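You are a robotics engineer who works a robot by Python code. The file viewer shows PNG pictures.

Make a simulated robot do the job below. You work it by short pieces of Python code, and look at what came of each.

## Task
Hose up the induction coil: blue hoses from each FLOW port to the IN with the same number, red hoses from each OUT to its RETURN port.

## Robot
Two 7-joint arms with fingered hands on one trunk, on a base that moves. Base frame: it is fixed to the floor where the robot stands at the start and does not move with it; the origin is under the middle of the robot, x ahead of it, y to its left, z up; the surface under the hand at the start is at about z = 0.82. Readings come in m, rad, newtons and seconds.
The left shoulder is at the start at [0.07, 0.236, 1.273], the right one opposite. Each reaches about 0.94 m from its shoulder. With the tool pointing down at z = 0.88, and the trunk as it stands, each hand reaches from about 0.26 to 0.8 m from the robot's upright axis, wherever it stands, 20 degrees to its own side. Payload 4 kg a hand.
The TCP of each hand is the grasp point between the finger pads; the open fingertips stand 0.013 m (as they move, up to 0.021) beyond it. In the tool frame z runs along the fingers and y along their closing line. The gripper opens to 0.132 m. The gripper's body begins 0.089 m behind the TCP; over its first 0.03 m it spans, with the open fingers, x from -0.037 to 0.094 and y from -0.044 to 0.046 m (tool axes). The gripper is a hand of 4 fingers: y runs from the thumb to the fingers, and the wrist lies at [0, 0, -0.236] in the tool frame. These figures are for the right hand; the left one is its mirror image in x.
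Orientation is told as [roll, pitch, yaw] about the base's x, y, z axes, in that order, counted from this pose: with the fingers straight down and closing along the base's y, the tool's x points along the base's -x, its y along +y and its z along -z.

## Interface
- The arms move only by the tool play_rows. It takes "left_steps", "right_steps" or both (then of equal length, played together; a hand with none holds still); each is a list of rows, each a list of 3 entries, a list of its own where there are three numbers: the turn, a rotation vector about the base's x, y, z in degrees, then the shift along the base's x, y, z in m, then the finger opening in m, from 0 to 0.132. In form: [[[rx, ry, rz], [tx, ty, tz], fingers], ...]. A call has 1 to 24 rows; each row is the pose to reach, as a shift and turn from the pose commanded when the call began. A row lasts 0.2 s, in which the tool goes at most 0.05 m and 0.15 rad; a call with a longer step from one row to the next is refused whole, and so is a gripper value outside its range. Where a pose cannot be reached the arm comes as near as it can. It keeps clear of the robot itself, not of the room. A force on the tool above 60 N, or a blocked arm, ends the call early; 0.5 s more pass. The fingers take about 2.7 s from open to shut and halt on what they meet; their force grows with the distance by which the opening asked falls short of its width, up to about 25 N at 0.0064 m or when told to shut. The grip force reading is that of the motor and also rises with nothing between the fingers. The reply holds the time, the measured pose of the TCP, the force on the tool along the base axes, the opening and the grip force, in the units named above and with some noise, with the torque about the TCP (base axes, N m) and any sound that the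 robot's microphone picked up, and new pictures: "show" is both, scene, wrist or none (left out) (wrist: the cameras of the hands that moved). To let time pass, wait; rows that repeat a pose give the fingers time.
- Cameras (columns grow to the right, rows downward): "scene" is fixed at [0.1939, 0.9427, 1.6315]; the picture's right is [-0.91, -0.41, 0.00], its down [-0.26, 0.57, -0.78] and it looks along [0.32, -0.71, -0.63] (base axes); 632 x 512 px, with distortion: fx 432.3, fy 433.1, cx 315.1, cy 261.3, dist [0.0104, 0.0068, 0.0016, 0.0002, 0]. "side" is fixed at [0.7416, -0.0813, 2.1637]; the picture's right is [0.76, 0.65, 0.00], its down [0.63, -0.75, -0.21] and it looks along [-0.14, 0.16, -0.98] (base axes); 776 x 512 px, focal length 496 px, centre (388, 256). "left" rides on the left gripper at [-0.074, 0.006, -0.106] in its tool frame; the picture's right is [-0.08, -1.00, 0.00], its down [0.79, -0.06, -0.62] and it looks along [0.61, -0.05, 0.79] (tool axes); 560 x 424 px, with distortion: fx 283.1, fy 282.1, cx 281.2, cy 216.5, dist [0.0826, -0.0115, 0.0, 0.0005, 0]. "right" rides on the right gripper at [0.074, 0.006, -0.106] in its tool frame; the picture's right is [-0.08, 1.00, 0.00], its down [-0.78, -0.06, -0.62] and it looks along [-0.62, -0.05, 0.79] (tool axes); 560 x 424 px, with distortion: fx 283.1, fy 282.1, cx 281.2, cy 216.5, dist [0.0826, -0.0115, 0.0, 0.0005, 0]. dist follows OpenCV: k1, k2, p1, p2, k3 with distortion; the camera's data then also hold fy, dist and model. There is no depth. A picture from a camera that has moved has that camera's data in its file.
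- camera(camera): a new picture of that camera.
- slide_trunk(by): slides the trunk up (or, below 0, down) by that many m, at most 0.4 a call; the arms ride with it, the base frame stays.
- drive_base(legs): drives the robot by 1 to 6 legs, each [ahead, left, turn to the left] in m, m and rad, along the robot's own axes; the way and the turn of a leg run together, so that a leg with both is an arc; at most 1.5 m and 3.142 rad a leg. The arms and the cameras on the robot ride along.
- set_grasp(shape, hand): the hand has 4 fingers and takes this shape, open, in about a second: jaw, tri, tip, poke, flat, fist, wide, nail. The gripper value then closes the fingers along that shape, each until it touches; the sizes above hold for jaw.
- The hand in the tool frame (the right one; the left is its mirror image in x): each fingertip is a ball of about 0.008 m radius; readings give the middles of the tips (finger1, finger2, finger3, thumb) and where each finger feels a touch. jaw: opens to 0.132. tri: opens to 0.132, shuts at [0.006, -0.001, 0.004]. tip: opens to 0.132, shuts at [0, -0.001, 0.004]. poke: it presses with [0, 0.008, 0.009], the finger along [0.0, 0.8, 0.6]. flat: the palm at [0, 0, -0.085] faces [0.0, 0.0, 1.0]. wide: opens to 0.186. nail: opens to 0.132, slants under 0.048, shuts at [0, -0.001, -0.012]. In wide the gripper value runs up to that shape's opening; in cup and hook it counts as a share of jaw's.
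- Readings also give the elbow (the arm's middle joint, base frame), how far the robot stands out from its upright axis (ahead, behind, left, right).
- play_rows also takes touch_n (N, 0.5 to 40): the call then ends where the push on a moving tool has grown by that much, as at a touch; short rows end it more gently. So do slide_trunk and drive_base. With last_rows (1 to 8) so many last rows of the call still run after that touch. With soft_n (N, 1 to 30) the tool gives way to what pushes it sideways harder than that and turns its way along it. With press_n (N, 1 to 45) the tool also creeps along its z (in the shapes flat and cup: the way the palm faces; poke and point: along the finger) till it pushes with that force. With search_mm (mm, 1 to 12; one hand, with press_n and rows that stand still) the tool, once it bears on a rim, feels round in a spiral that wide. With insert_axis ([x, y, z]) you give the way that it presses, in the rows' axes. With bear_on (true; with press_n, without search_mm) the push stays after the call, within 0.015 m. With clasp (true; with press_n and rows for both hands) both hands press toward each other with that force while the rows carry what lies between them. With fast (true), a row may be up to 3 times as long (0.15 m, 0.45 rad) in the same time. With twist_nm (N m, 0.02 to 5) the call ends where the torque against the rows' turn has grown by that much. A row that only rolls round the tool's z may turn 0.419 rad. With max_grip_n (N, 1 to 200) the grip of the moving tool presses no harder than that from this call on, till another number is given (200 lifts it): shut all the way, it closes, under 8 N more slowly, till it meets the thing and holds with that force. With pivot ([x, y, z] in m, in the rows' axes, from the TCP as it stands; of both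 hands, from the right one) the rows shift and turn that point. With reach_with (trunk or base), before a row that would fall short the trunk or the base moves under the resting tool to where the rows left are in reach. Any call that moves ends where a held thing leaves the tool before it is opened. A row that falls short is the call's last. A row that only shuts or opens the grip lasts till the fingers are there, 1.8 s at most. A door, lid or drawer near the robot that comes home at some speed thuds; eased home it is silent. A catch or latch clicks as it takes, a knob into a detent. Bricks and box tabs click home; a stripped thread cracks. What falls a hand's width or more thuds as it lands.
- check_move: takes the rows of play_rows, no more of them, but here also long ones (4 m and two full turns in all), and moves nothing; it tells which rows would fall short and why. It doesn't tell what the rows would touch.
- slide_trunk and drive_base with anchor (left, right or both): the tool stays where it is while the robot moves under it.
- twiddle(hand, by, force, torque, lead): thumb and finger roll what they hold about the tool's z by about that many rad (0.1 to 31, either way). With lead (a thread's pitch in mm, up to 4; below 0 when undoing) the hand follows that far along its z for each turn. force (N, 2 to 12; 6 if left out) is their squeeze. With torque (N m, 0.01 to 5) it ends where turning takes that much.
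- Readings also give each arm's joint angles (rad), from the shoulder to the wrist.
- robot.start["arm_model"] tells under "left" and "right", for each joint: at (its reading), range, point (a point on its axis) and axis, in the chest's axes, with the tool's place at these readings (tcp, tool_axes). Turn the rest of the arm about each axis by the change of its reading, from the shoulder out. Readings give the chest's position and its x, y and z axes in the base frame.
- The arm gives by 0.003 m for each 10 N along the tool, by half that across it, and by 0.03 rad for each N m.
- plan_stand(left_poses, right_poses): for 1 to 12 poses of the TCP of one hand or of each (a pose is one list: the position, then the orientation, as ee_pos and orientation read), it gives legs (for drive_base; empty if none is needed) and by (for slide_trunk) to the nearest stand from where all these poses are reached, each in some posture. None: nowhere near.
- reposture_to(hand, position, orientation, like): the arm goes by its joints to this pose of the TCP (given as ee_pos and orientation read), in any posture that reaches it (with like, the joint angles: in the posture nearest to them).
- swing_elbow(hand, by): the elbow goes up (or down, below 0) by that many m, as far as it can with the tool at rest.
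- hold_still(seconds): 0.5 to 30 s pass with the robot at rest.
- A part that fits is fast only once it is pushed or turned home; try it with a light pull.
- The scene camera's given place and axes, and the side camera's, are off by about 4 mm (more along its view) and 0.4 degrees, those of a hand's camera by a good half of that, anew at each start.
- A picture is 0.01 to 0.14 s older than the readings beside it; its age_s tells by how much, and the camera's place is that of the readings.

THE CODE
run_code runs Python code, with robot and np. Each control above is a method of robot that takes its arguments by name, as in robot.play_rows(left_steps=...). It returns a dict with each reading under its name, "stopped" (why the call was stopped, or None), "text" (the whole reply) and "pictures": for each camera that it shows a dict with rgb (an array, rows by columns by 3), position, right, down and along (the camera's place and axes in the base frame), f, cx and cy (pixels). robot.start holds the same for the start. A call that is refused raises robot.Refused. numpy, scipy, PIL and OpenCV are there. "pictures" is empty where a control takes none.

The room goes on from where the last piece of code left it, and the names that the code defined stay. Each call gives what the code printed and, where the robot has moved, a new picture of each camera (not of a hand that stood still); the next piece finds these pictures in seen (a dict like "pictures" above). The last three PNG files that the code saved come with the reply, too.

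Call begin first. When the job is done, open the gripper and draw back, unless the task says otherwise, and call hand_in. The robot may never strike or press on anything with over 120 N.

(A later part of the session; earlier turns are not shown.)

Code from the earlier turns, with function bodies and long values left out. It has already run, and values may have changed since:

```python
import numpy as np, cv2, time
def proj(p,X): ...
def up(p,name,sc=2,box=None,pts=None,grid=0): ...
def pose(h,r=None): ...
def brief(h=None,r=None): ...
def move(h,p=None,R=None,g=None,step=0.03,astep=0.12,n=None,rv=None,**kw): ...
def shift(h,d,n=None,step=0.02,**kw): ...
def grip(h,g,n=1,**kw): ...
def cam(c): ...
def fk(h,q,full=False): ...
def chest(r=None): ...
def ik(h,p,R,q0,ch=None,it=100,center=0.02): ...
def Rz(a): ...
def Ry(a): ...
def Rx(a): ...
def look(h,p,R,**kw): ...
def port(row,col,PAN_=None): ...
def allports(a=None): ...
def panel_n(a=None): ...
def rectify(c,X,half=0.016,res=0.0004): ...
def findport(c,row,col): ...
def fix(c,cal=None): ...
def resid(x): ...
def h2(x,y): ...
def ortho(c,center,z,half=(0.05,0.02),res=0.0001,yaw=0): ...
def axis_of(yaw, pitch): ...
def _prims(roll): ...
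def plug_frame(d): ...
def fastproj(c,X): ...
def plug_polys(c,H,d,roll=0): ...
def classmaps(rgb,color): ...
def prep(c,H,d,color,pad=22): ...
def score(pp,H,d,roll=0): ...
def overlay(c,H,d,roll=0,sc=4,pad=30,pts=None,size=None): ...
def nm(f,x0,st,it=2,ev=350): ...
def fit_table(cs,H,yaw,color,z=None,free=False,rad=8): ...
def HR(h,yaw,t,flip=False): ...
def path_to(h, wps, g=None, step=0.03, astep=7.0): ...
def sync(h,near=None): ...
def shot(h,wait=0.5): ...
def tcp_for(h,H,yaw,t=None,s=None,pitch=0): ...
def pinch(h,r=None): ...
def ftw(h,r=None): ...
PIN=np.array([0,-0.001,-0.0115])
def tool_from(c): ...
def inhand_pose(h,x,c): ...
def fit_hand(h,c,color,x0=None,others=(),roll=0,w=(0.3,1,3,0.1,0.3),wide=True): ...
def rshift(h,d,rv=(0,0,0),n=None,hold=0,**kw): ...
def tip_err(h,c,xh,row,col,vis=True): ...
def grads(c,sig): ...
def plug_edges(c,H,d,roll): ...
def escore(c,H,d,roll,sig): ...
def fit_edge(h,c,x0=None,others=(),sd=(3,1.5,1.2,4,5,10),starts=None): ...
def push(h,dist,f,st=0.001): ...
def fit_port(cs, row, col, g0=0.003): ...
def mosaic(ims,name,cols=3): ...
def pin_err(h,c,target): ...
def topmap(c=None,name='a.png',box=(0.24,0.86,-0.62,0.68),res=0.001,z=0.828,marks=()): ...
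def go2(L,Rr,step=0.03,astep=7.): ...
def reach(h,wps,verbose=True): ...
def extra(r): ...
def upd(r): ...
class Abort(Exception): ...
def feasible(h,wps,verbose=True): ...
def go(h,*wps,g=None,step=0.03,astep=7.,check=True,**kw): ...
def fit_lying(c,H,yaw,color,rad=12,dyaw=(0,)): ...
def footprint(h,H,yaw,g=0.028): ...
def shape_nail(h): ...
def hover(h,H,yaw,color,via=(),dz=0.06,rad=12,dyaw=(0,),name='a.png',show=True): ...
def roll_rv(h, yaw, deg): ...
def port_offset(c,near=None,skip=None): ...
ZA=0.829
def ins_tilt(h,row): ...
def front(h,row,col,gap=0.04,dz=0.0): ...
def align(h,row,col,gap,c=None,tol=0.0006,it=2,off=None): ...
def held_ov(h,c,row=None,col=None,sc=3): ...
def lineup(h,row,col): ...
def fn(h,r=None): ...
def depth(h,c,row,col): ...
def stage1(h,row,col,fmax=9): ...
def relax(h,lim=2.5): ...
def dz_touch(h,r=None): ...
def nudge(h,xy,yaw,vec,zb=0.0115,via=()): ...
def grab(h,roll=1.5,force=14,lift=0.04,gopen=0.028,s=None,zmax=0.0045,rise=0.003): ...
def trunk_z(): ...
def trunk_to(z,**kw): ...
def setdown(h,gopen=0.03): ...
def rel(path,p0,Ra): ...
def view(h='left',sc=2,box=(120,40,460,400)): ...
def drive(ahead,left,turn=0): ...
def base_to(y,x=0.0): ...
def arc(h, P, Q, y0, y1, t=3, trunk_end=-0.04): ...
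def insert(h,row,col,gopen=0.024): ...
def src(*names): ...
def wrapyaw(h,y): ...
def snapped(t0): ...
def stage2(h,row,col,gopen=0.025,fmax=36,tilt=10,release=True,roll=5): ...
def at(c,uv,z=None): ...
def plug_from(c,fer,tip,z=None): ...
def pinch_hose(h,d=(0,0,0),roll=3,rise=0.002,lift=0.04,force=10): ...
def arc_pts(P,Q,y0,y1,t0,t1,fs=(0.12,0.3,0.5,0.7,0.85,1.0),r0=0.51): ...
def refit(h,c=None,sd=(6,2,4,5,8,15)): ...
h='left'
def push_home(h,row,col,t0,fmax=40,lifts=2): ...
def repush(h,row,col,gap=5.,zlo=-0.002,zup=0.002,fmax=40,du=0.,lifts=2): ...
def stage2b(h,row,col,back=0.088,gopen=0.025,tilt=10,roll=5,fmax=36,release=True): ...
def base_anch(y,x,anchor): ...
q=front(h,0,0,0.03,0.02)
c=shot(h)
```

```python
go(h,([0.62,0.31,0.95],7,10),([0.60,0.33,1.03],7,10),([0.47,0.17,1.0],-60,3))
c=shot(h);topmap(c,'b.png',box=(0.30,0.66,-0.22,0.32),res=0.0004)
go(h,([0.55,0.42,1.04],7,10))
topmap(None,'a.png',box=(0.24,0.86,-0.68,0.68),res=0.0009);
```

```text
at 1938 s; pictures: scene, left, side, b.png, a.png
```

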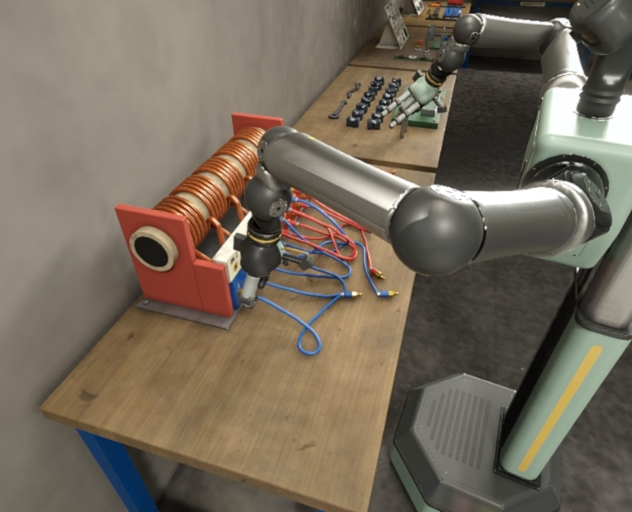

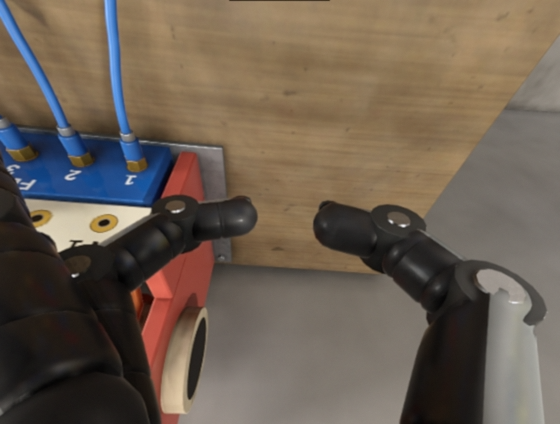

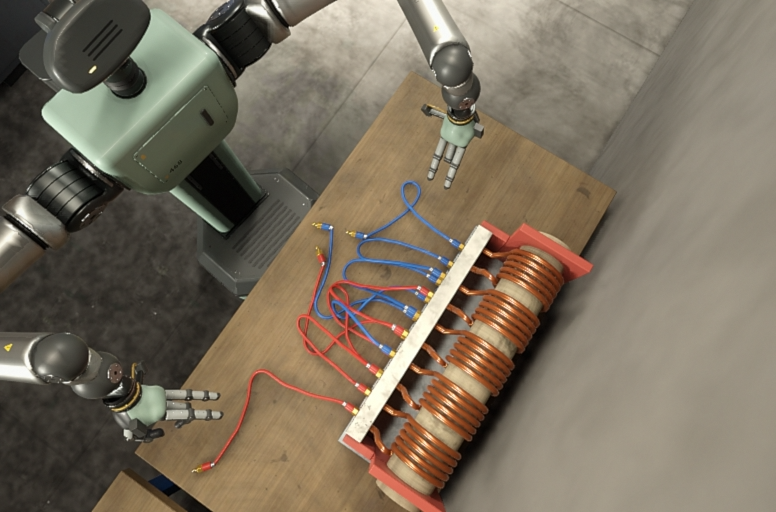

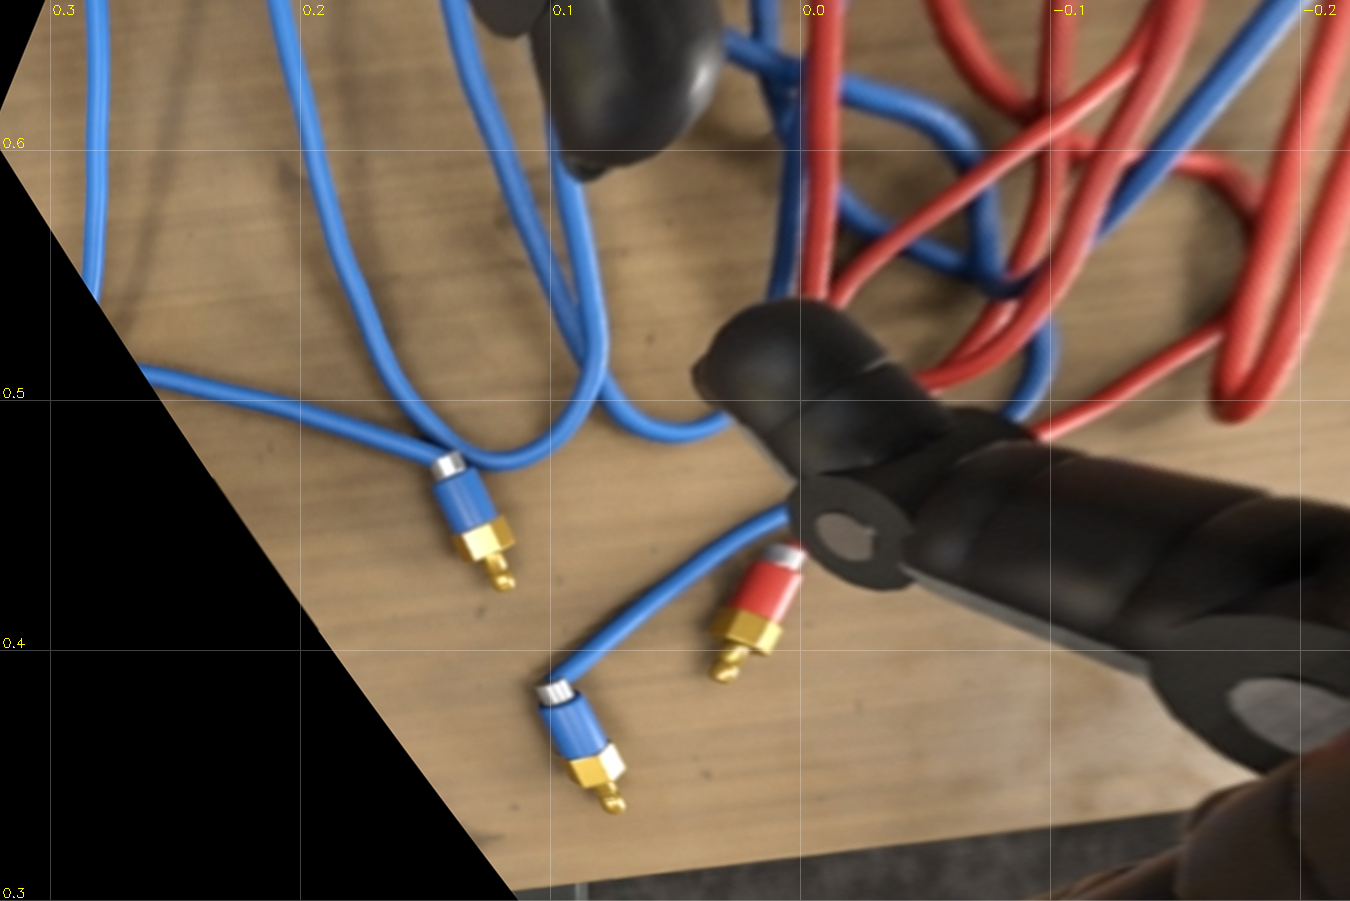

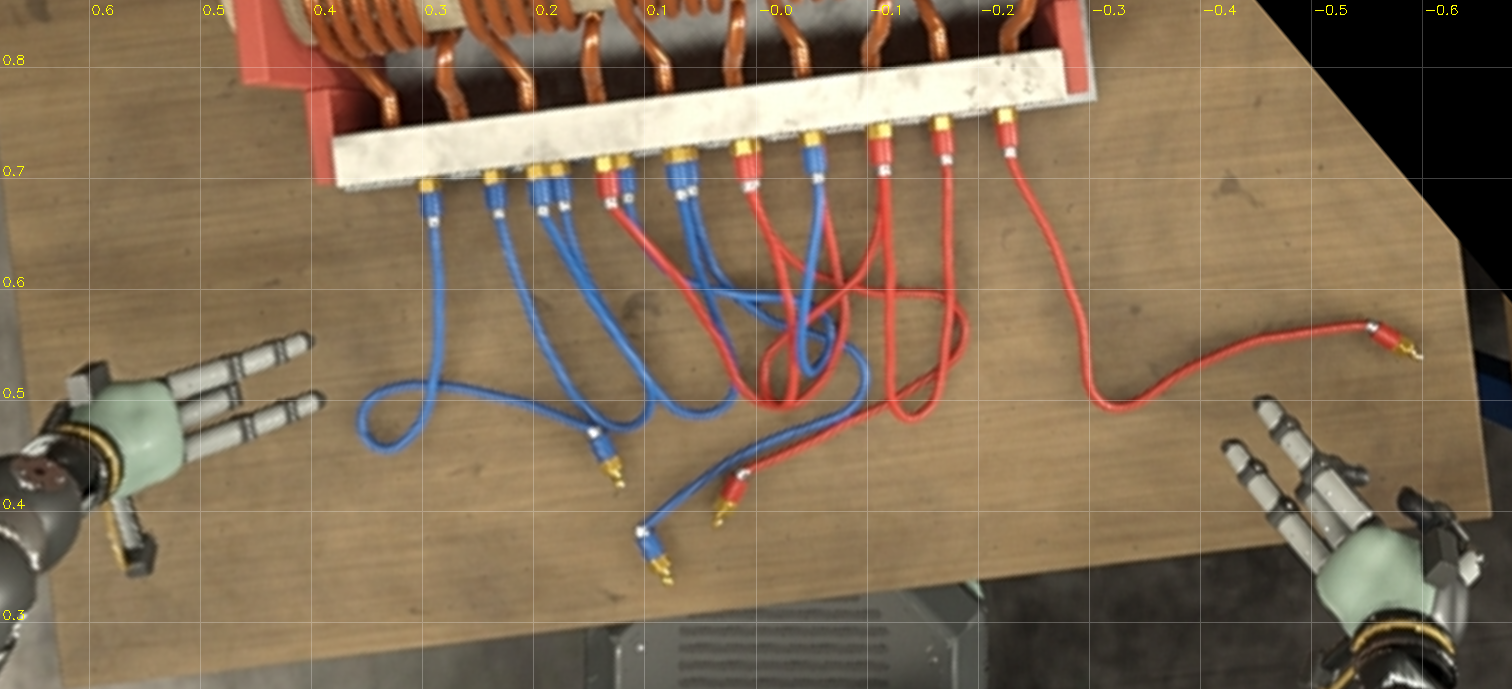

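```python
def hose_hover(h,P,yw,via=()):
    P=np.array([P[0],P[1],ZA]);p=P-HR(h,yw,3)@PIN
    go(h,*via,([p[0],p[1],0.97],yw,3),(p+[0,0,0.06],yw,3),g=0.028)
    c=shot(h);R=HR(h,yw,3)
    pts=np.array([p+R@np.array(q) for q in [[0,0,-.012],[0,.022,-.012],[0,.05,-.012],[0,-.023,-.012],[0,-.052,-.012],[.023,.102,-.012],[-.023,.102,-.012]]])
    up(c,'a.png',2,pts=proj(c,pts));return c
c=hose_hover(h,(0.501,0.222),-103,via=[([0.52,0.30,1.02],-50,3)])
```

```text
at 1944 s; pictures: scene, left, side, a.png
```

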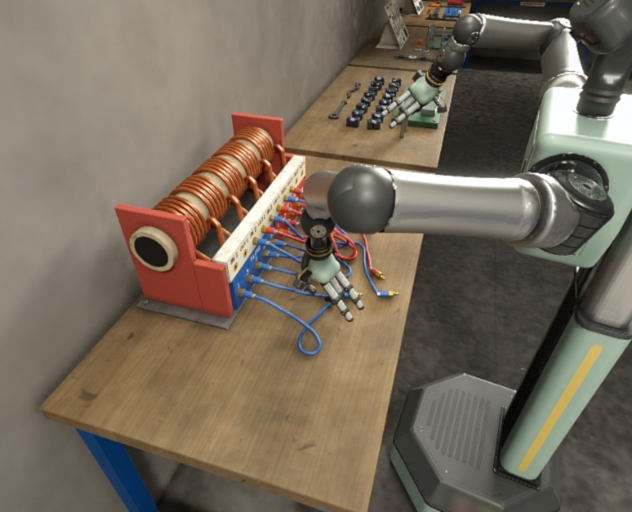

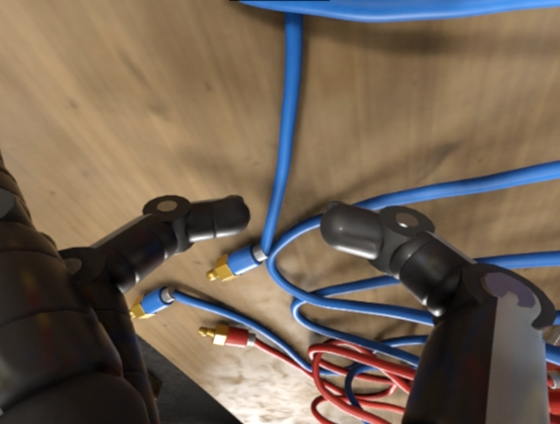

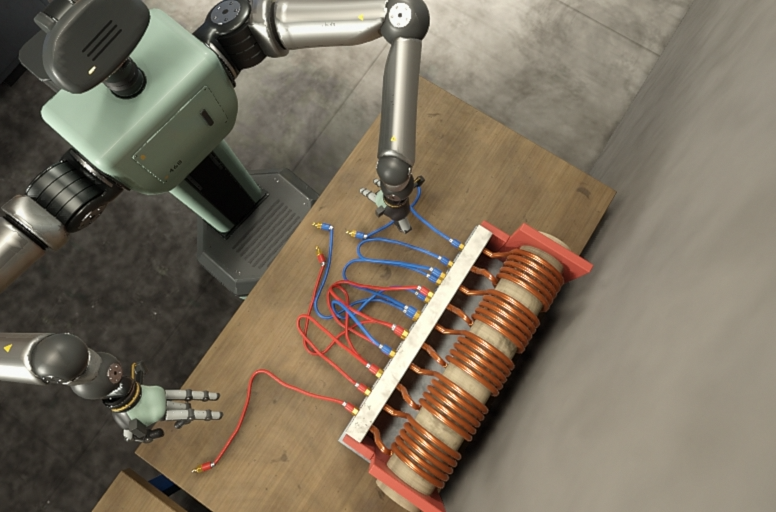

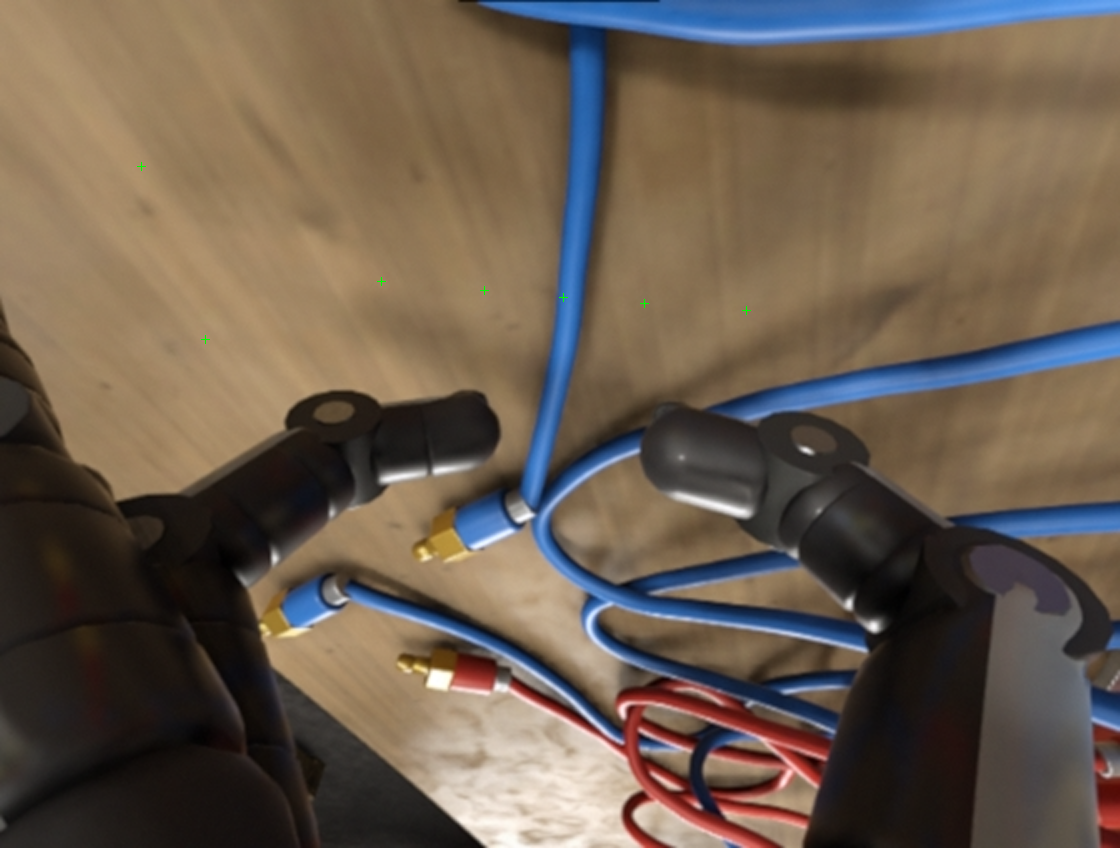

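```python
pinch_hose(h,(0.002,0,0),roll=2.5,rise=0.001,lift=0.015);sync(h);z=pose(h)[0][2]
go(h,([0.44,0.27,z],-120,3),step=0.008,astep=3)
rshift(h,[0,0,-0.008]);grip(h,0.028,1);rshift(h,[0,0,0.08],n=5)
go(h,([0.47,0.26,0.99],-120,3))
c=shot(h);up(c,'b.png',2);topmap(c,'a.png',box=(0.28,0.62,-0.05,0.42),res=0.0005);
```

```text
down -0.3 [-1.0, 0.5, 0.5] [None, None, None, [-0.0006, -0.0241, -0.0036]]
 shut 0.0 [None, None, None, [-0.0032, -0.0092, -0.0023]]
 lifted 0.0002 [-0.2, 0.0, 0.2] None
at 1959 s; pictures: scene, left, side, b.png, a.png
```

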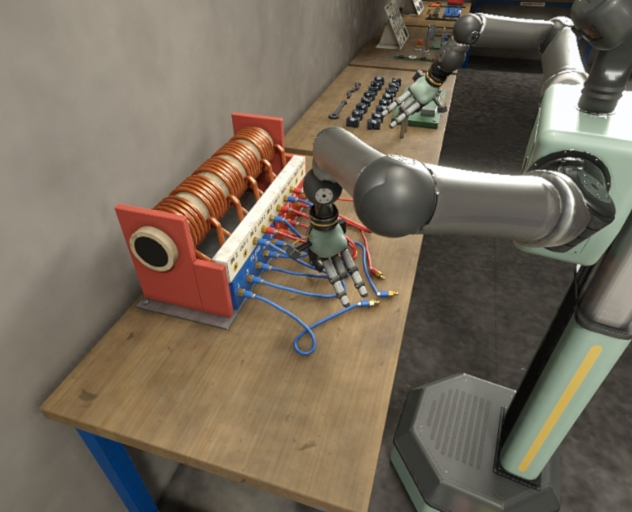

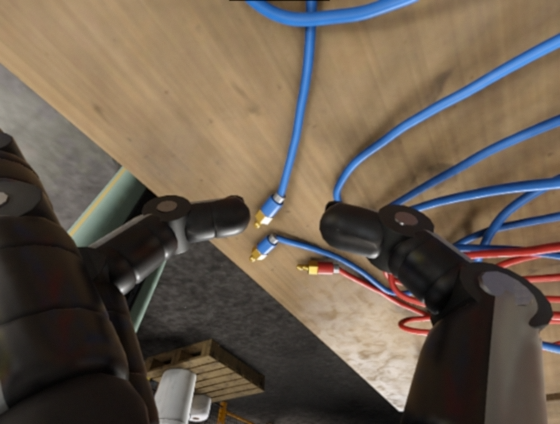

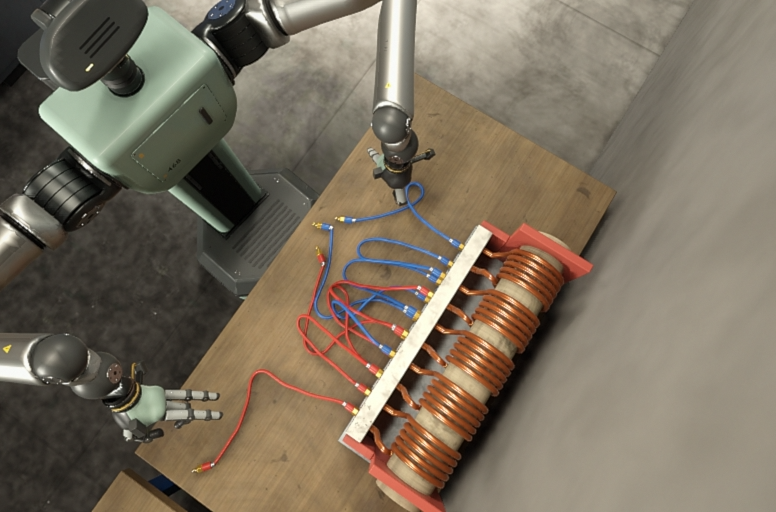

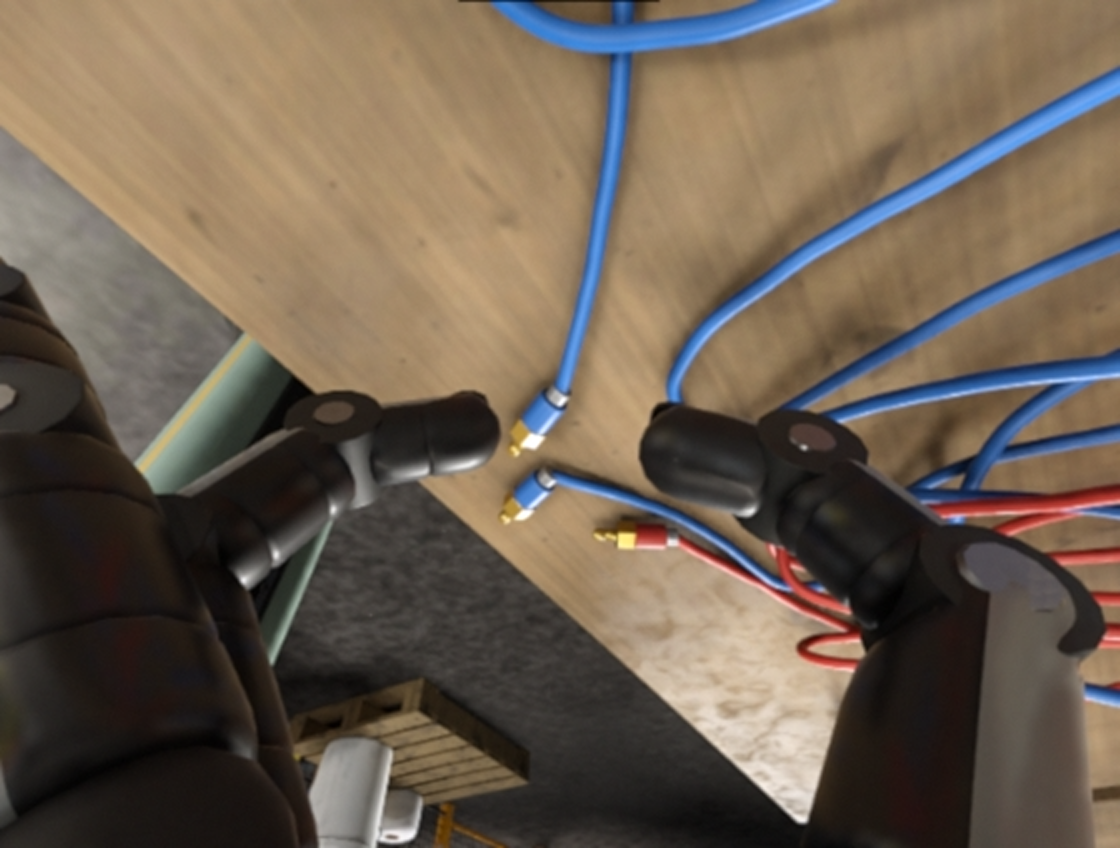

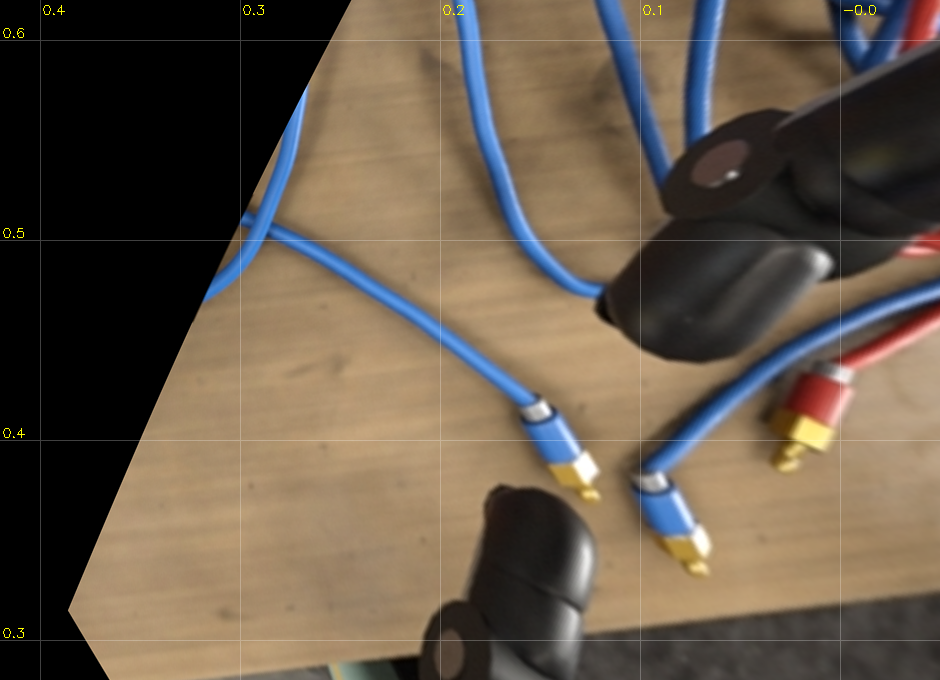

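```python
f=hover(h,(0.382,0.130),-146,'blue')
if f['e']>50 and f['v']>700: grab(h);brief(h)
```

```text
hover [0.3845 0.1345 0.8298] yaw -148.4 pitch 2.1 roll -17.1 v 1129 e 102
down: ball height -0.2 mm [-0.4, -0.4, 3.4] [None, None, None, [-0.0007, -0.0234, -0.0041]]
 open: xh [ 29.4   0.3  -4.1  -0.4  -0.8 -12.8] e 126 True
 shut 0.0139 [-0.2, 0.5, 0.4] ([0.0007, 0.0075, -0.007], [-0.0001, -0.0109, -0.0091])
 xh [27.6  1.2 -6.4 -0.8  0.8 -1.3] e 104 dz -6.4 w 0.0102
left p [0.4078, 0.1521, 0.8611] o [ 1.9  2.9 32.2] F [-0.2, 0.0, -1.1] T [-0.02, 0.01, 0.02] w 0.0102 gf 13.6 q [ 1.81  0.57 -2.14  2.1  -1.1   0.01 -1.11]
at 1973 s; pictures: scene, left, side, a.png, b.png
```

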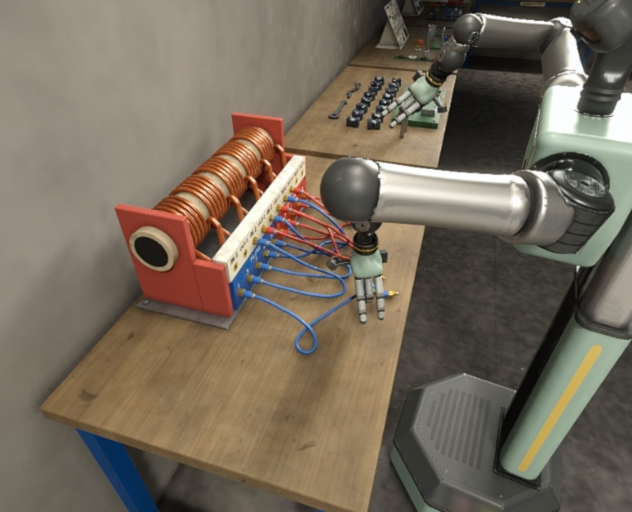

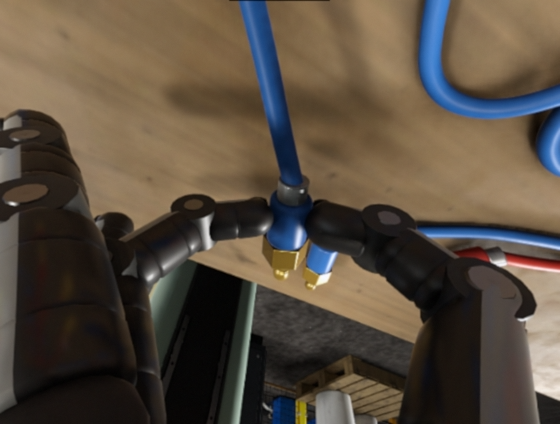

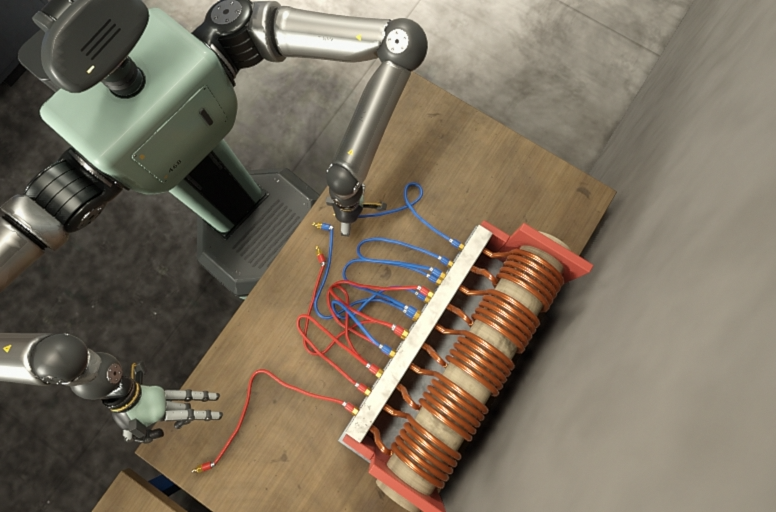

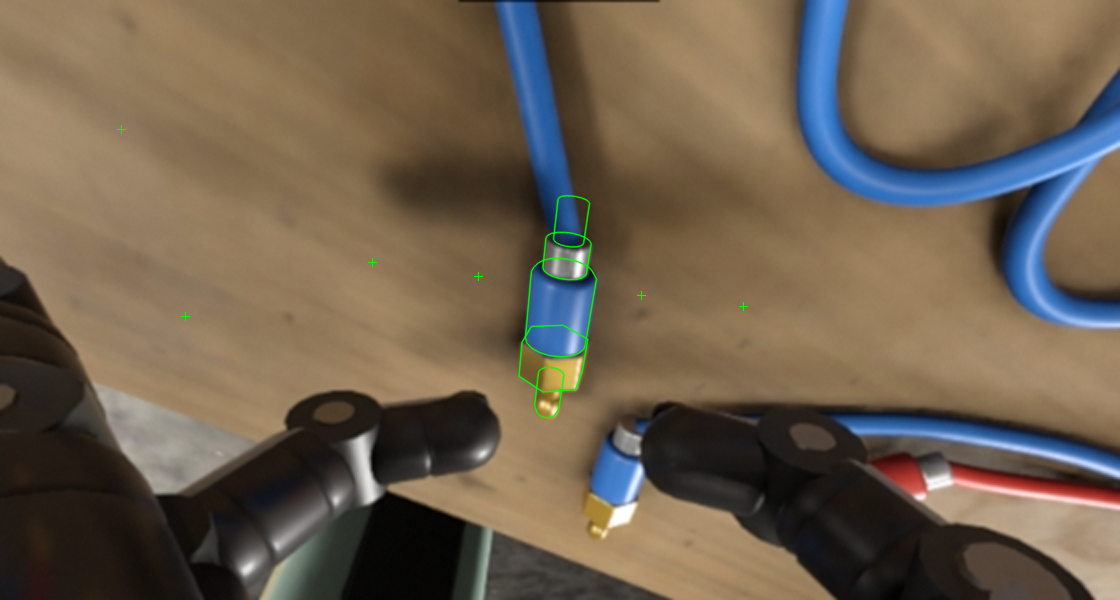

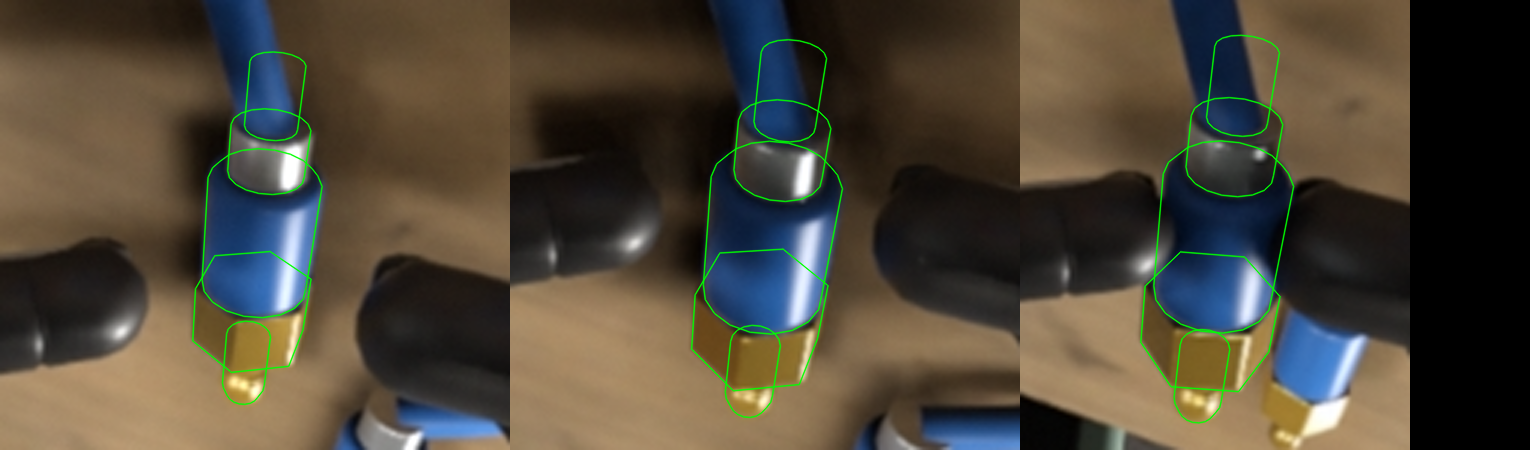

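```python
trunk_to(0.02,anchor='left');sync(h);sync('right')
go(h,([0.385,0.21,0.86],-150,3),([0.385,0.31,0.86],-130,3),([0.42,0.42,0.86],-85,3),step=0.012,astep=5)
go(h,([0.50,0.49,0.87],-20,3),([0.58,0.52,0.87],40,3),step=0.012,astep=5);refit(h);brief(h)
up(cam('scene'),'a.png',4,(160,220,440,460));
```

```text
xh [27.8  1.3 -6.5 -0.8  0.9  0.6] e 82 dz -6.5 w 0.0102
left p [0.5788, 0.5194, 0.8689] o [  -0.3    3.3 -140.1] F [0.4, 0.0, -1.0] T [-0.04, 0.04, 0.0] w 0.0102 gf 14.3 q [ 1.49  0.95 -1.86  1.06 -1.19  0.08  0.85]
at 1987 s; pictures: scene, right, left, side, a.png
```

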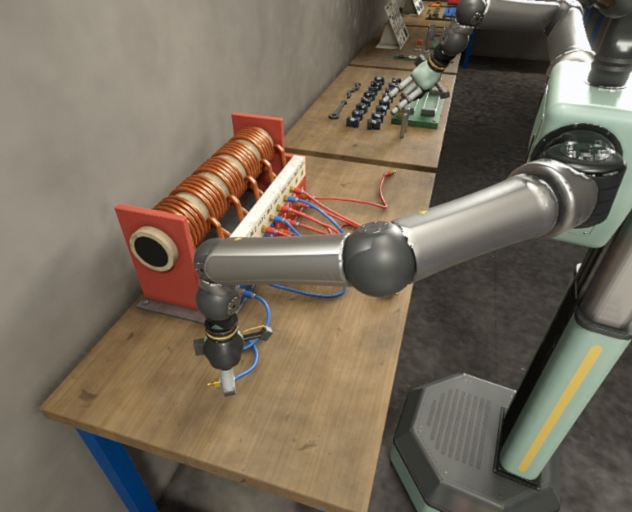

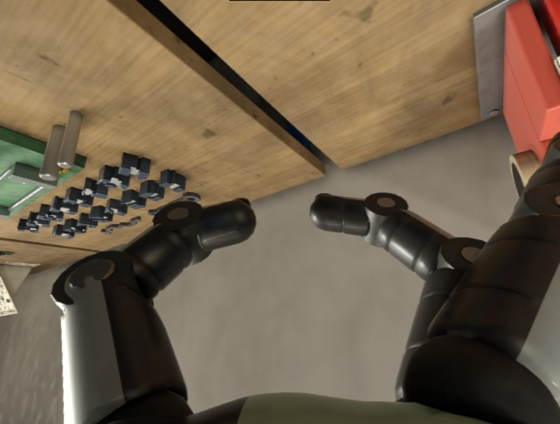

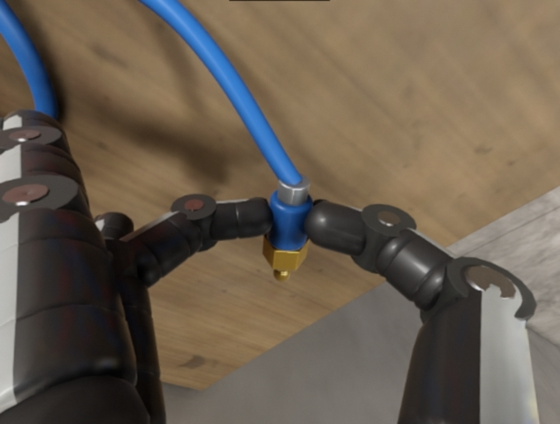

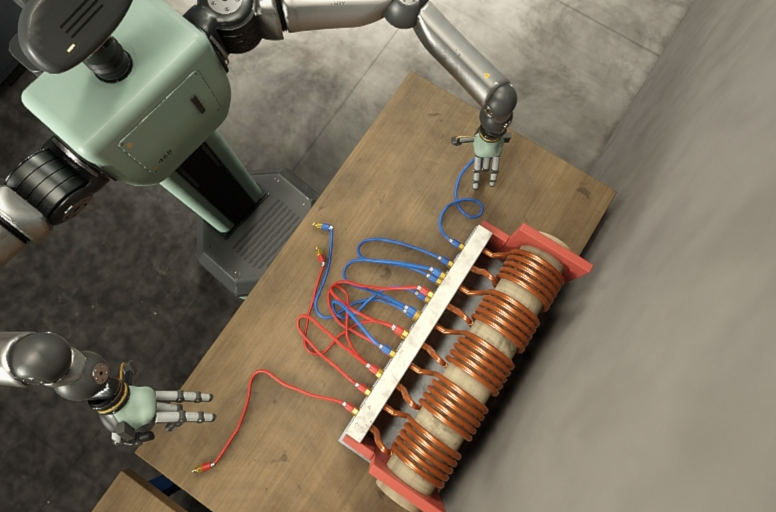

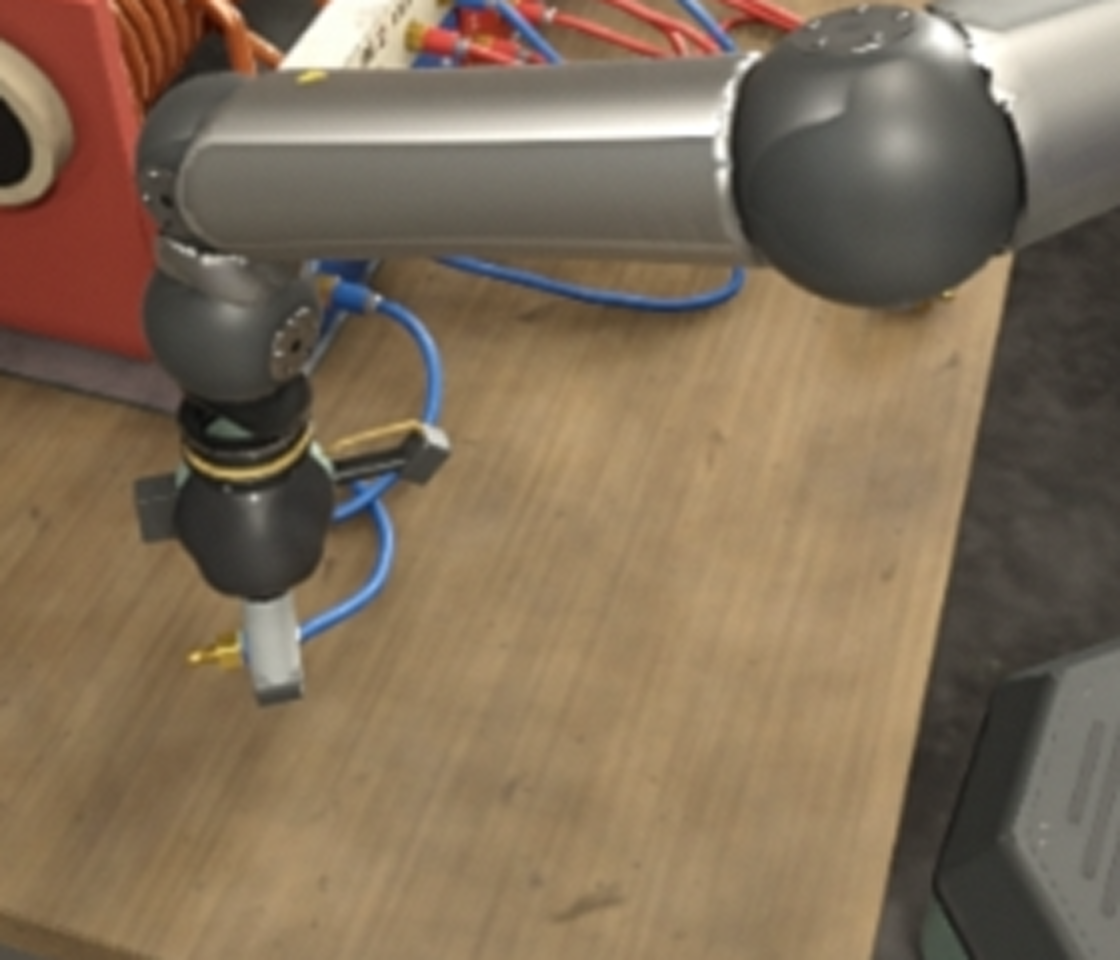

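```python
go(h,([0.53,0.53,0.97],75,5),step=0.01,astep=4);brief(h);ims=[up(cam('scene'),None,3,(160,220,400,460))]
go(h,([0.50,0.55,1.02],90,8),step=0.008,astep=4,touch_n=3);brief(h);refit(h);ims.append(up(cam('scene'),None,3,(160,220,400,460)));mosaic(ims,'a.png')
```

```text
left p [0.5302, 0.5313, 0.9709] o [   0.1    4.5 -105. ] F [0.8, -0.3, 0.8] T [0.01, 0.01, -0.02] w 0.0102 gf 13.9 q [ 1.83  1.12 -2.02  1.38 -1.38  0.07  1.56]
left p [0.5008, 0.5487, 1.0212] o [  0.2   8.1 -90. ] F [0.5, 0.5, 0.0] T [-0.01, -0.01, -0.01] w 0.0102 gf 14.0 q [ 2.11  1.16 -2.23  1.5  -1.46  0.08  1.86]
 xh [27.6  1.2 -6.4 -0.7  1.4  1. ] e 112 dz -6.2 w 0.0102
at 1994 s; pictures: scene, left, side, a.png
```

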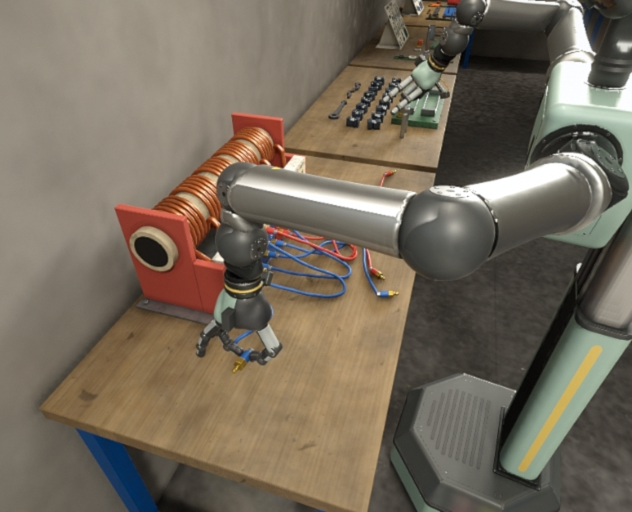

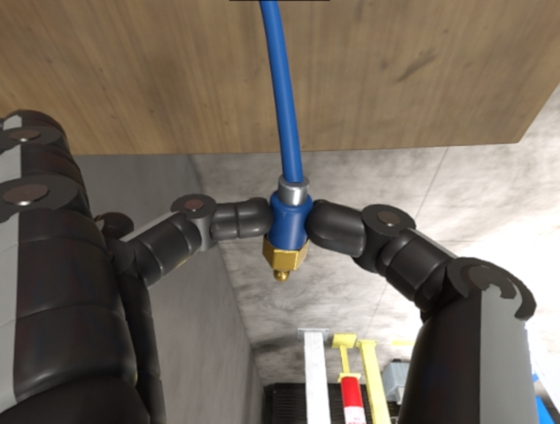

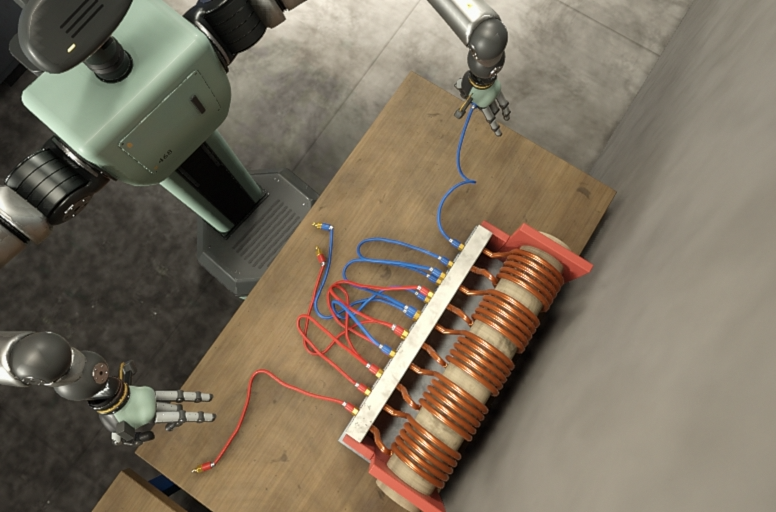

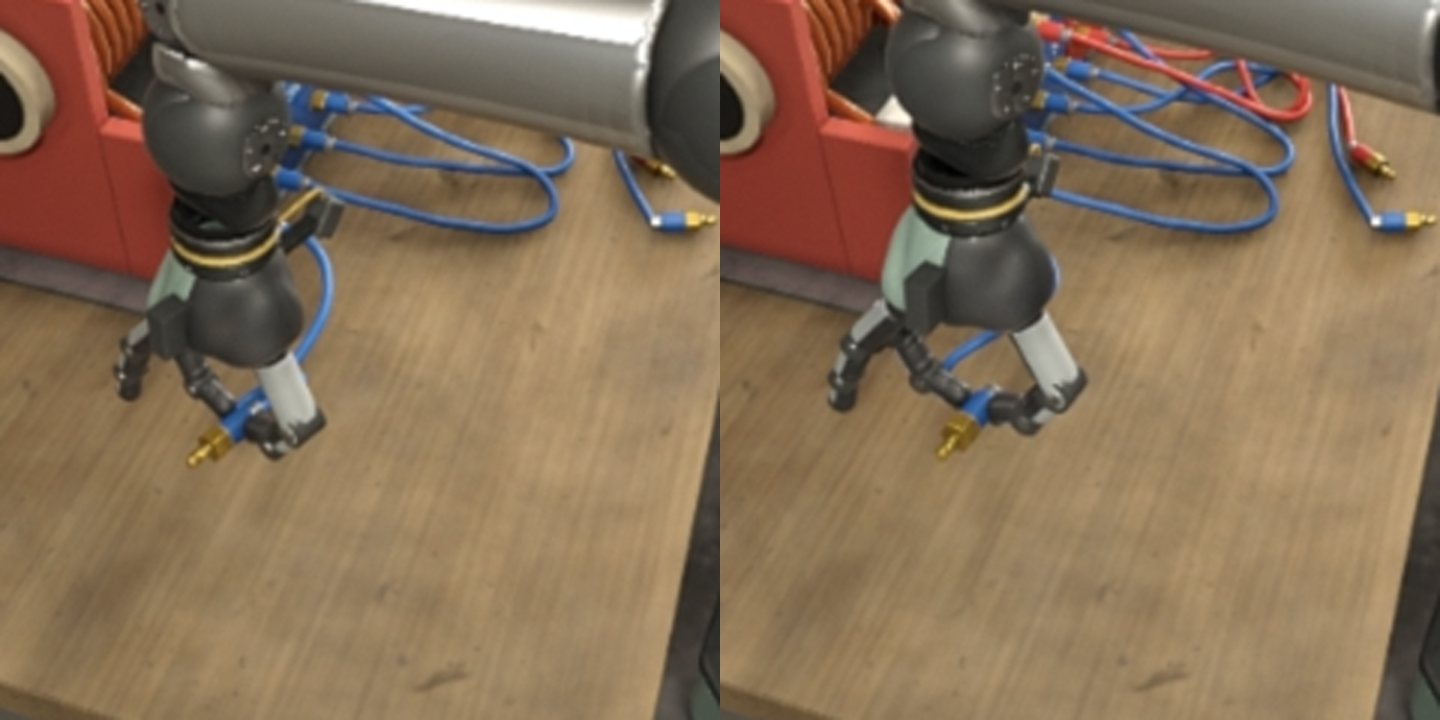

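```python
go(h,([0.47,0.45,1.08],60,14),([0.46,0.33,1.11],20,18),step=0.012,astep=4)
go(h,([0.56,0.285,1.07],7,8),step=0.012,astep=4);refit(h);brief(h)
trunk_to(-0.02,anchor='left');sync(h);sync('right')
go(h,front(h,1,0,0.03,0.025),step=0.012);c=shot(h);refit(h,c);up(c,'b.png',2);up(cam('scene'),'a.png',4,(180,180,420,420));
```

```text
xh [27.4  0.9 -6.1 -0.1  0.1  2.9] e 109 dz -6.0 w 0.0102
left p [0.5607, 0.2853, 1.0713] o [   0.2    8.1 -172.9] F [0.2, -0.1, 0.3] T [0.02, 0.0, 0.02] w 0.0102 gf 13.5 q [ 2.21  0.77 -2.25  1.82 -1.19  0.25  1.11]
 xh [27.3  1.2 -6.  -0.6  0.2  0.8] e 107 dz -5.9 w 0.0102
at 2007 s; pictures: scene, right, left, side, b.png, a.png
```

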